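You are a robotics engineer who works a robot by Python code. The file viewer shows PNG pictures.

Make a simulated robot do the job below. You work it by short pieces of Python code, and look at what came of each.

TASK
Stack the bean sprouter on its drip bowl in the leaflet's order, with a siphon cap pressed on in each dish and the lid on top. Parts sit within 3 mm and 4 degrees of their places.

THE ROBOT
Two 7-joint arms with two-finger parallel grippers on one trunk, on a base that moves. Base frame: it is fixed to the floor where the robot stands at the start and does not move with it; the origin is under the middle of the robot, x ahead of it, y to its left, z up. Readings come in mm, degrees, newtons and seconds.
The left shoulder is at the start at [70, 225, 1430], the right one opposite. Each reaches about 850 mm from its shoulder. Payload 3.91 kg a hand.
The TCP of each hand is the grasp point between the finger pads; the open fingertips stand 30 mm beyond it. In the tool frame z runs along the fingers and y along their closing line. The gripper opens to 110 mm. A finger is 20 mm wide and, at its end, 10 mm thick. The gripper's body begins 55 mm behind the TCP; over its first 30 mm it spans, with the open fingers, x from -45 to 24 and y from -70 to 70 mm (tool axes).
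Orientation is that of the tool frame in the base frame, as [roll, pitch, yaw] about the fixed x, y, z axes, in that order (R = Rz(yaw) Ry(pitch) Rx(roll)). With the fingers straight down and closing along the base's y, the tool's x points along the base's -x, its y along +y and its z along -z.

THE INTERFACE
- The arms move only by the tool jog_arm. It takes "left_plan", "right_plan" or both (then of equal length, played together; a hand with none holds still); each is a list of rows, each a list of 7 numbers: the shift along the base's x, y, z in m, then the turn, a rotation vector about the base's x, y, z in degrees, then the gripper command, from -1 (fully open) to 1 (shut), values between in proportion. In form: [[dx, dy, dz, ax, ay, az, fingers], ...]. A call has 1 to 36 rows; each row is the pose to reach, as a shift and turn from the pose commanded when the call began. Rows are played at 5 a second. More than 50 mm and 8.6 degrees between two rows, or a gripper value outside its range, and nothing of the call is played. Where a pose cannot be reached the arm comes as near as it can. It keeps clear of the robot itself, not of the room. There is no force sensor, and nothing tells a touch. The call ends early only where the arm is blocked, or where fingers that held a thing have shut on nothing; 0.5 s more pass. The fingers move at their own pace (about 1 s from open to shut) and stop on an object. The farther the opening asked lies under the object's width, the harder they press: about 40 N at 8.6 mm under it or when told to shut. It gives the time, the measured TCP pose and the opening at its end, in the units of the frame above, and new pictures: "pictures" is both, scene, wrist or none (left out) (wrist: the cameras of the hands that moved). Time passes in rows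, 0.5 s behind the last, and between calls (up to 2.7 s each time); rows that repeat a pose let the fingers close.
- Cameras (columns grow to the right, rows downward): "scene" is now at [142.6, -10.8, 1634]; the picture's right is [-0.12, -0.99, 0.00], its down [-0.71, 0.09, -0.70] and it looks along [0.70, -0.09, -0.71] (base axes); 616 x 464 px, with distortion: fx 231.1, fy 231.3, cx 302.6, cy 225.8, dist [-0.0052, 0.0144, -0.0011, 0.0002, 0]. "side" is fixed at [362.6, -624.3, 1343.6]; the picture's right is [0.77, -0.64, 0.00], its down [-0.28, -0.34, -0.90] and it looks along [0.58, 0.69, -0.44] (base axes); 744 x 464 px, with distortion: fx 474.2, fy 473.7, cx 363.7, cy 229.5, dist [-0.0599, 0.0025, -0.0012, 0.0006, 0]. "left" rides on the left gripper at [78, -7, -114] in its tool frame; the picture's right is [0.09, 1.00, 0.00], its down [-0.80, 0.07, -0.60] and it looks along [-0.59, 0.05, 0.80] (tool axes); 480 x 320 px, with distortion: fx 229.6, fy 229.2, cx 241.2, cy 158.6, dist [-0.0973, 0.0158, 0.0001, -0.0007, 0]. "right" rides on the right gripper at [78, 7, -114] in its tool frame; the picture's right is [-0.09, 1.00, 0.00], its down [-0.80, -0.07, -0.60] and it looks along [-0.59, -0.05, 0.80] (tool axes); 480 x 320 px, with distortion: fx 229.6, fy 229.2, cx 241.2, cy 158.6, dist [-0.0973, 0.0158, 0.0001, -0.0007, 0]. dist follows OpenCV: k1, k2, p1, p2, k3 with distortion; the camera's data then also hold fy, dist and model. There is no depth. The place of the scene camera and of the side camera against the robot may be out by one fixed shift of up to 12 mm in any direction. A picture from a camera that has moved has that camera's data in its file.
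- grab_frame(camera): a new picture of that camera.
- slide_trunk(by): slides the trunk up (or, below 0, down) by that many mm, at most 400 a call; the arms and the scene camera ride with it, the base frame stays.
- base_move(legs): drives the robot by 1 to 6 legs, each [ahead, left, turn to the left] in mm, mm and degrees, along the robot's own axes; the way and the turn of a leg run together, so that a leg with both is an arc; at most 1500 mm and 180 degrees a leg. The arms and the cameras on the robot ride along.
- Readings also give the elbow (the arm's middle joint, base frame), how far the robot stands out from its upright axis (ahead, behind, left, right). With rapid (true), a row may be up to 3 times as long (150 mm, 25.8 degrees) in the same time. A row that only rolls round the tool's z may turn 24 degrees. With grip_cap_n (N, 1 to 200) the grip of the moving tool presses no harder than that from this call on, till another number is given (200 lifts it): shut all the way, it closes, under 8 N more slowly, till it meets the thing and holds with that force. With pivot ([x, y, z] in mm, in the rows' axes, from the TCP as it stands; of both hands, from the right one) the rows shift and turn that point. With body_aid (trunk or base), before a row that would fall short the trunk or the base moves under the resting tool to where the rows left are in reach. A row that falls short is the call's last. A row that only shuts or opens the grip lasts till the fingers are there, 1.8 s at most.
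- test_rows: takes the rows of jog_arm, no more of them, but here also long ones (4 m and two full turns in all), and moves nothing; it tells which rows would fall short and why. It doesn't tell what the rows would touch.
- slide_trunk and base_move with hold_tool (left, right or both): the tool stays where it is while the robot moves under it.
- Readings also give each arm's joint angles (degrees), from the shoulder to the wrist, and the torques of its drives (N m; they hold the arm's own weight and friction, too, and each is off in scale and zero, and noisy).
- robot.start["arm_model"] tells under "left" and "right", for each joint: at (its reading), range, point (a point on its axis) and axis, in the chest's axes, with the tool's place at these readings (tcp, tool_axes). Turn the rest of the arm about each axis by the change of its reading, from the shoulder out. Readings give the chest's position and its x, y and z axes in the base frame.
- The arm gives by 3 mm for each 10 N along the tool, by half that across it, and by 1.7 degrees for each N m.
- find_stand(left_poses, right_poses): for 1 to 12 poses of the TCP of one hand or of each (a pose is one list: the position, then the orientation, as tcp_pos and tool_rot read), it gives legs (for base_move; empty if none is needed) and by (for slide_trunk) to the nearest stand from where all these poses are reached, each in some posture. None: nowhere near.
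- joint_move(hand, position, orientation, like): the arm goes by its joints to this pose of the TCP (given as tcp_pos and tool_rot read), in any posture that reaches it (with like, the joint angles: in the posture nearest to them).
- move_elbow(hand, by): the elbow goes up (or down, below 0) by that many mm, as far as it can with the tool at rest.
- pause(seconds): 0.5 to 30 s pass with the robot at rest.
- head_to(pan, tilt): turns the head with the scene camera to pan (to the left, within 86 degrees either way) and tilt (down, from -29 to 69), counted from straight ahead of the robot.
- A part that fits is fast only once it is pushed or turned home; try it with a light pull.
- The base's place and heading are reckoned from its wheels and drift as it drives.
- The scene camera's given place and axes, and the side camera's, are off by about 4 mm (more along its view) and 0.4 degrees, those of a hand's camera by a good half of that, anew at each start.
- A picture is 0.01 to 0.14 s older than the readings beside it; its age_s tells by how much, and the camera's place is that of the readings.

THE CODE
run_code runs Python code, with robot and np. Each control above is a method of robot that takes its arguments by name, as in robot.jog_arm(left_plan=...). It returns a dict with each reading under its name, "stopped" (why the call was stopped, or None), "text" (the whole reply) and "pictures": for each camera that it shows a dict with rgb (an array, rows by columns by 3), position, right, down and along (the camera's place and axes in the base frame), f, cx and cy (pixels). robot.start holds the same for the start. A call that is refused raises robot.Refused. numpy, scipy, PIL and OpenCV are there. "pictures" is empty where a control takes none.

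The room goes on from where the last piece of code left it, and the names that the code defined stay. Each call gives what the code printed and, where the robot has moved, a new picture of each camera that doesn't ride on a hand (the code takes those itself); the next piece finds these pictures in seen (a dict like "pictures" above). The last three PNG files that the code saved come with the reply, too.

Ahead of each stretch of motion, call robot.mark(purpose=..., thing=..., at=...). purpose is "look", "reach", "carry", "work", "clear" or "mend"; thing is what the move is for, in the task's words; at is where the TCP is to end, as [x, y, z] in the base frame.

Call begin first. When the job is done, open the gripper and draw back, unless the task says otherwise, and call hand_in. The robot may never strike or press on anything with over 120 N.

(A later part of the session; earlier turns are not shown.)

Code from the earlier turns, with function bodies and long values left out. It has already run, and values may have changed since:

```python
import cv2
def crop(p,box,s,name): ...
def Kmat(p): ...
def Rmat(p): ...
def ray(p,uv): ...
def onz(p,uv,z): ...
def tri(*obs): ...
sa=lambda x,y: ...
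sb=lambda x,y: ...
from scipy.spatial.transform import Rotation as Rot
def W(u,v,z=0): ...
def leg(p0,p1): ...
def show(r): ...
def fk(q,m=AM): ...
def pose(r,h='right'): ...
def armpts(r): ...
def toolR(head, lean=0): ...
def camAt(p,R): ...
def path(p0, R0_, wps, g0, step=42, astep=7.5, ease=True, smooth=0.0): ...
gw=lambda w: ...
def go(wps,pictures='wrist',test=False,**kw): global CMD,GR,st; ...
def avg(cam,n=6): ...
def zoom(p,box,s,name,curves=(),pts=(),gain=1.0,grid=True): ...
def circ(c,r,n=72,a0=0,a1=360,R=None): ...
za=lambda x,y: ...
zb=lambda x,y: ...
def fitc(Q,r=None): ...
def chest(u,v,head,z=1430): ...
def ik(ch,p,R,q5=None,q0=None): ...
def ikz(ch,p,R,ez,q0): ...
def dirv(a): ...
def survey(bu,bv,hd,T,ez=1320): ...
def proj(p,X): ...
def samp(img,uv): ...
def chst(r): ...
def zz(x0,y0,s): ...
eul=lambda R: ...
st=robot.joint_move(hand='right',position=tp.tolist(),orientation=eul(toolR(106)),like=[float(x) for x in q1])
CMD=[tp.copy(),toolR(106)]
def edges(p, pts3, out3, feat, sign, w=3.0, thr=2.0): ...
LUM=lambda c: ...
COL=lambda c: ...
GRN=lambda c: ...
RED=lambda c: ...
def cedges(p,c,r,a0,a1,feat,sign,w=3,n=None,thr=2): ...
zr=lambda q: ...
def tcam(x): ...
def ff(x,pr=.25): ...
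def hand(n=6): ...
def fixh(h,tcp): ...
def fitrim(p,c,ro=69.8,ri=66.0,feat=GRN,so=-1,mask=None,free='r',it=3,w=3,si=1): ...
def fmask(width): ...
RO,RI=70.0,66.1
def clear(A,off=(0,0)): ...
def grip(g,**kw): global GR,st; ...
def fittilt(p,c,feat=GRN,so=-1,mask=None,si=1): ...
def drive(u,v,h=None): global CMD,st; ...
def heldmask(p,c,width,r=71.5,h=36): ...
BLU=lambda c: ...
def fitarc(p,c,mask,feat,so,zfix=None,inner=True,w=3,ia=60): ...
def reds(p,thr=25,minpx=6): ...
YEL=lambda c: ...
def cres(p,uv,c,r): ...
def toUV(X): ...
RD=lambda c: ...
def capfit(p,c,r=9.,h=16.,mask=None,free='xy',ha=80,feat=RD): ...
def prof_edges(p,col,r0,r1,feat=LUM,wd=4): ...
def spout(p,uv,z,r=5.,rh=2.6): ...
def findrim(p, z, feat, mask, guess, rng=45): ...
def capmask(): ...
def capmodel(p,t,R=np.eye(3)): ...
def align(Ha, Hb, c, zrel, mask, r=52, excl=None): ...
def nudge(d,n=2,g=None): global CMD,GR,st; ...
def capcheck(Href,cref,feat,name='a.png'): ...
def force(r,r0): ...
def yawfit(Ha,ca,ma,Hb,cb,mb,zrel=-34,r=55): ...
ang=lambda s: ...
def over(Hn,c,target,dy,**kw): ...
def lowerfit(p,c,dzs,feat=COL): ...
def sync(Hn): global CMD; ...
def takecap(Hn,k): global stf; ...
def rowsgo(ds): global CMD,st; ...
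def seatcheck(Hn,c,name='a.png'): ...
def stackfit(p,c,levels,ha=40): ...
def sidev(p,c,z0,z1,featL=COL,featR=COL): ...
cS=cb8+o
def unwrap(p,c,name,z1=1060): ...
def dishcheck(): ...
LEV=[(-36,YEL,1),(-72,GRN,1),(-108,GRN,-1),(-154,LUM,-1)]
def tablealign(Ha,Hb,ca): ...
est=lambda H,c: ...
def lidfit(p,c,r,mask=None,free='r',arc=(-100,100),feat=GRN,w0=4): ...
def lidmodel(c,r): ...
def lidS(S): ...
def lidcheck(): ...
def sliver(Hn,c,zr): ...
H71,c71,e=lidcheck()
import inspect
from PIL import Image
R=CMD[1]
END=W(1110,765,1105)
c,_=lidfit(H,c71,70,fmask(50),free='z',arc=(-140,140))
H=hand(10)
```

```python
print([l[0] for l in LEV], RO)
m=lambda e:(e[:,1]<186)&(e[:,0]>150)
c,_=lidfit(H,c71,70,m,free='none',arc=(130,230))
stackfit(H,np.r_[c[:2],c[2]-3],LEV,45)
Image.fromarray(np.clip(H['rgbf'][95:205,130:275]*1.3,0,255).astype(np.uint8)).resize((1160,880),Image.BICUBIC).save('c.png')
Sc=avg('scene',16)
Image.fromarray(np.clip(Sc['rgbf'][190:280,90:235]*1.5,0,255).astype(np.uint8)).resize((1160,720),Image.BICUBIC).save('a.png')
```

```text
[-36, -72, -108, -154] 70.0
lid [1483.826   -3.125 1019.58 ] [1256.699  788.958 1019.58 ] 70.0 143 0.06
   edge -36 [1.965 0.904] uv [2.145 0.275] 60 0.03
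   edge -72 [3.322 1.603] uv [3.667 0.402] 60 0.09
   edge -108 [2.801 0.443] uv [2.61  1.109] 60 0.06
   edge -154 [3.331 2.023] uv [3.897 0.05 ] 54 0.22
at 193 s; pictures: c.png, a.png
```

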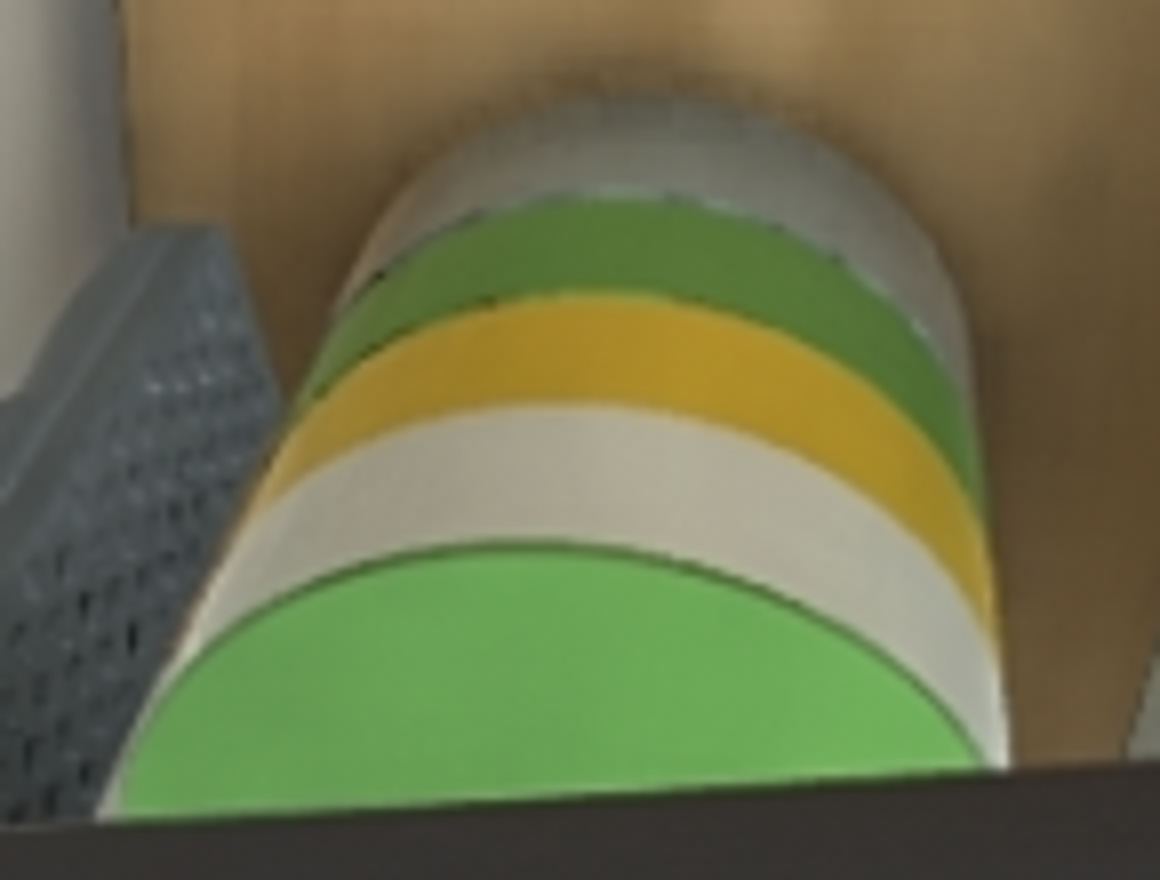

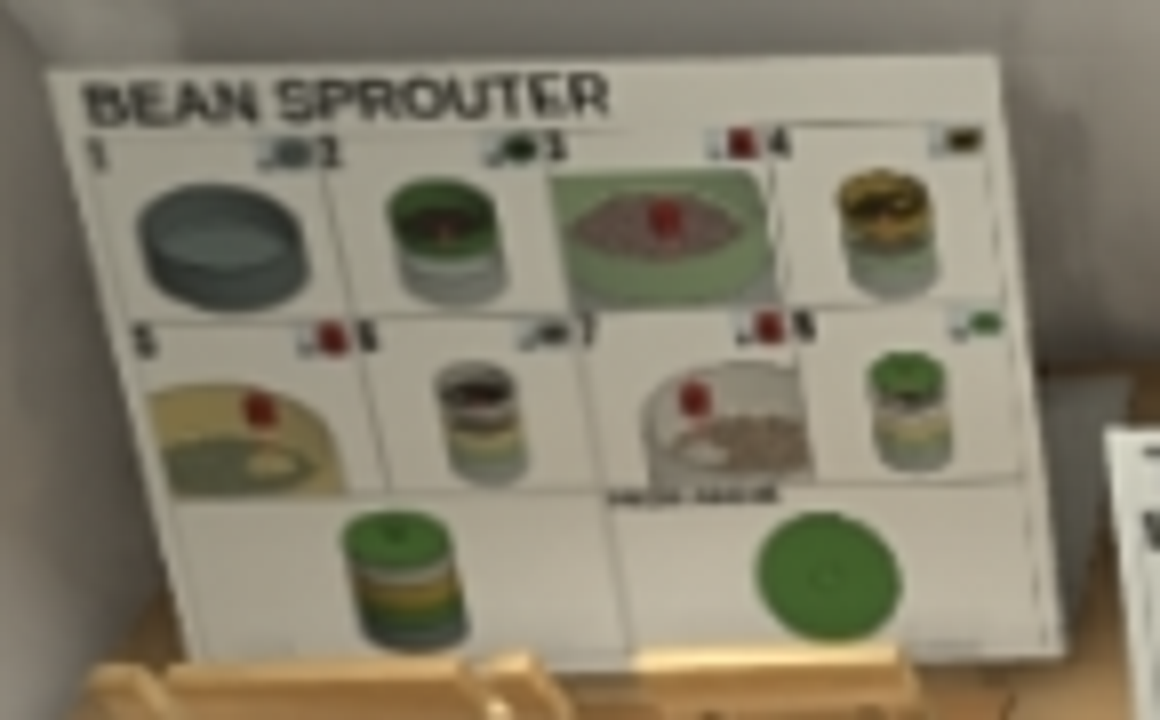

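```python
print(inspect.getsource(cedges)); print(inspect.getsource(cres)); print(toUV(H['position']))
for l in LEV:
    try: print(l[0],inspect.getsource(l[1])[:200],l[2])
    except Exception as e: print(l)
# radial colour profile across the lid's near edge, on the plane of the lid's top
def prof(p,c,a0,a1,rs):
    d=p['position']-c;ac=np.arctan2(d[1],d[0]);A=ac+np.radians(np.linspace(a0,a1,120));out=[]
    for r in rs:
        uv=proj(p,c+np.c_[r*np.cos(A),r*np.sin(A),0*A]).astype(np.float32)
        out.append(cv2.remap(p['rgbf'],uv[None,:,0],uv[None,:,1],cv2.INTER_CUBIC)[0].mean(0))
    return np.array(out)
rs=np.arange(64,75,.4)
for r,q in zip(rs,prof(H,c,-25,25,rs)): print(round(r,1),q.round(1))
```

```text
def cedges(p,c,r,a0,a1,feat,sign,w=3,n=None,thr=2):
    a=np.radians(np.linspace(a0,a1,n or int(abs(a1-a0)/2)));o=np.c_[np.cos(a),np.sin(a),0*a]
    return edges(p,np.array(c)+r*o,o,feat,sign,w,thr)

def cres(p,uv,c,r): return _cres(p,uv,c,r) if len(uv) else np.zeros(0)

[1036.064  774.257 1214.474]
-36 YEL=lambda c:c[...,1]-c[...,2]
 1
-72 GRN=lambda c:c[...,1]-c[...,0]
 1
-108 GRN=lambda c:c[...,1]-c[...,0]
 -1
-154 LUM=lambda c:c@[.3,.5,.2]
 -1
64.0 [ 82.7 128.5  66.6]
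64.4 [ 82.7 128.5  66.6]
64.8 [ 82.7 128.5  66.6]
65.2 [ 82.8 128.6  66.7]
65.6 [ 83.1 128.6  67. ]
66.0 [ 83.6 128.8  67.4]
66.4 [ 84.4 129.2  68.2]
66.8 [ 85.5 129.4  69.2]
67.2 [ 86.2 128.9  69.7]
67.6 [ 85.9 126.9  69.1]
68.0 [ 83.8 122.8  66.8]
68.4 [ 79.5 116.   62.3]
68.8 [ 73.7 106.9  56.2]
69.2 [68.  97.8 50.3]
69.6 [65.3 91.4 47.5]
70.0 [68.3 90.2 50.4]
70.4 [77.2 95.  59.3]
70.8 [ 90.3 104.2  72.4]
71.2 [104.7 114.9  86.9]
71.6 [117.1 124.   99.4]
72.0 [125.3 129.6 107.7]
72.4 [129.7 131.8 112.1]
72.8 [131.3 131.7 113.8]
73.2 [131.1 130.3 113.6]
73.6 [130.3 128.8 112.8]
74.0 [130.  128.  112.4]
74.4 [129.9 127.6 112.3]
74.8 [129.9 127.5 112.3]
at 193 s; pictures: none, as the robot has not moved
```

Request:
hand_in()

```text
Handed in.
```

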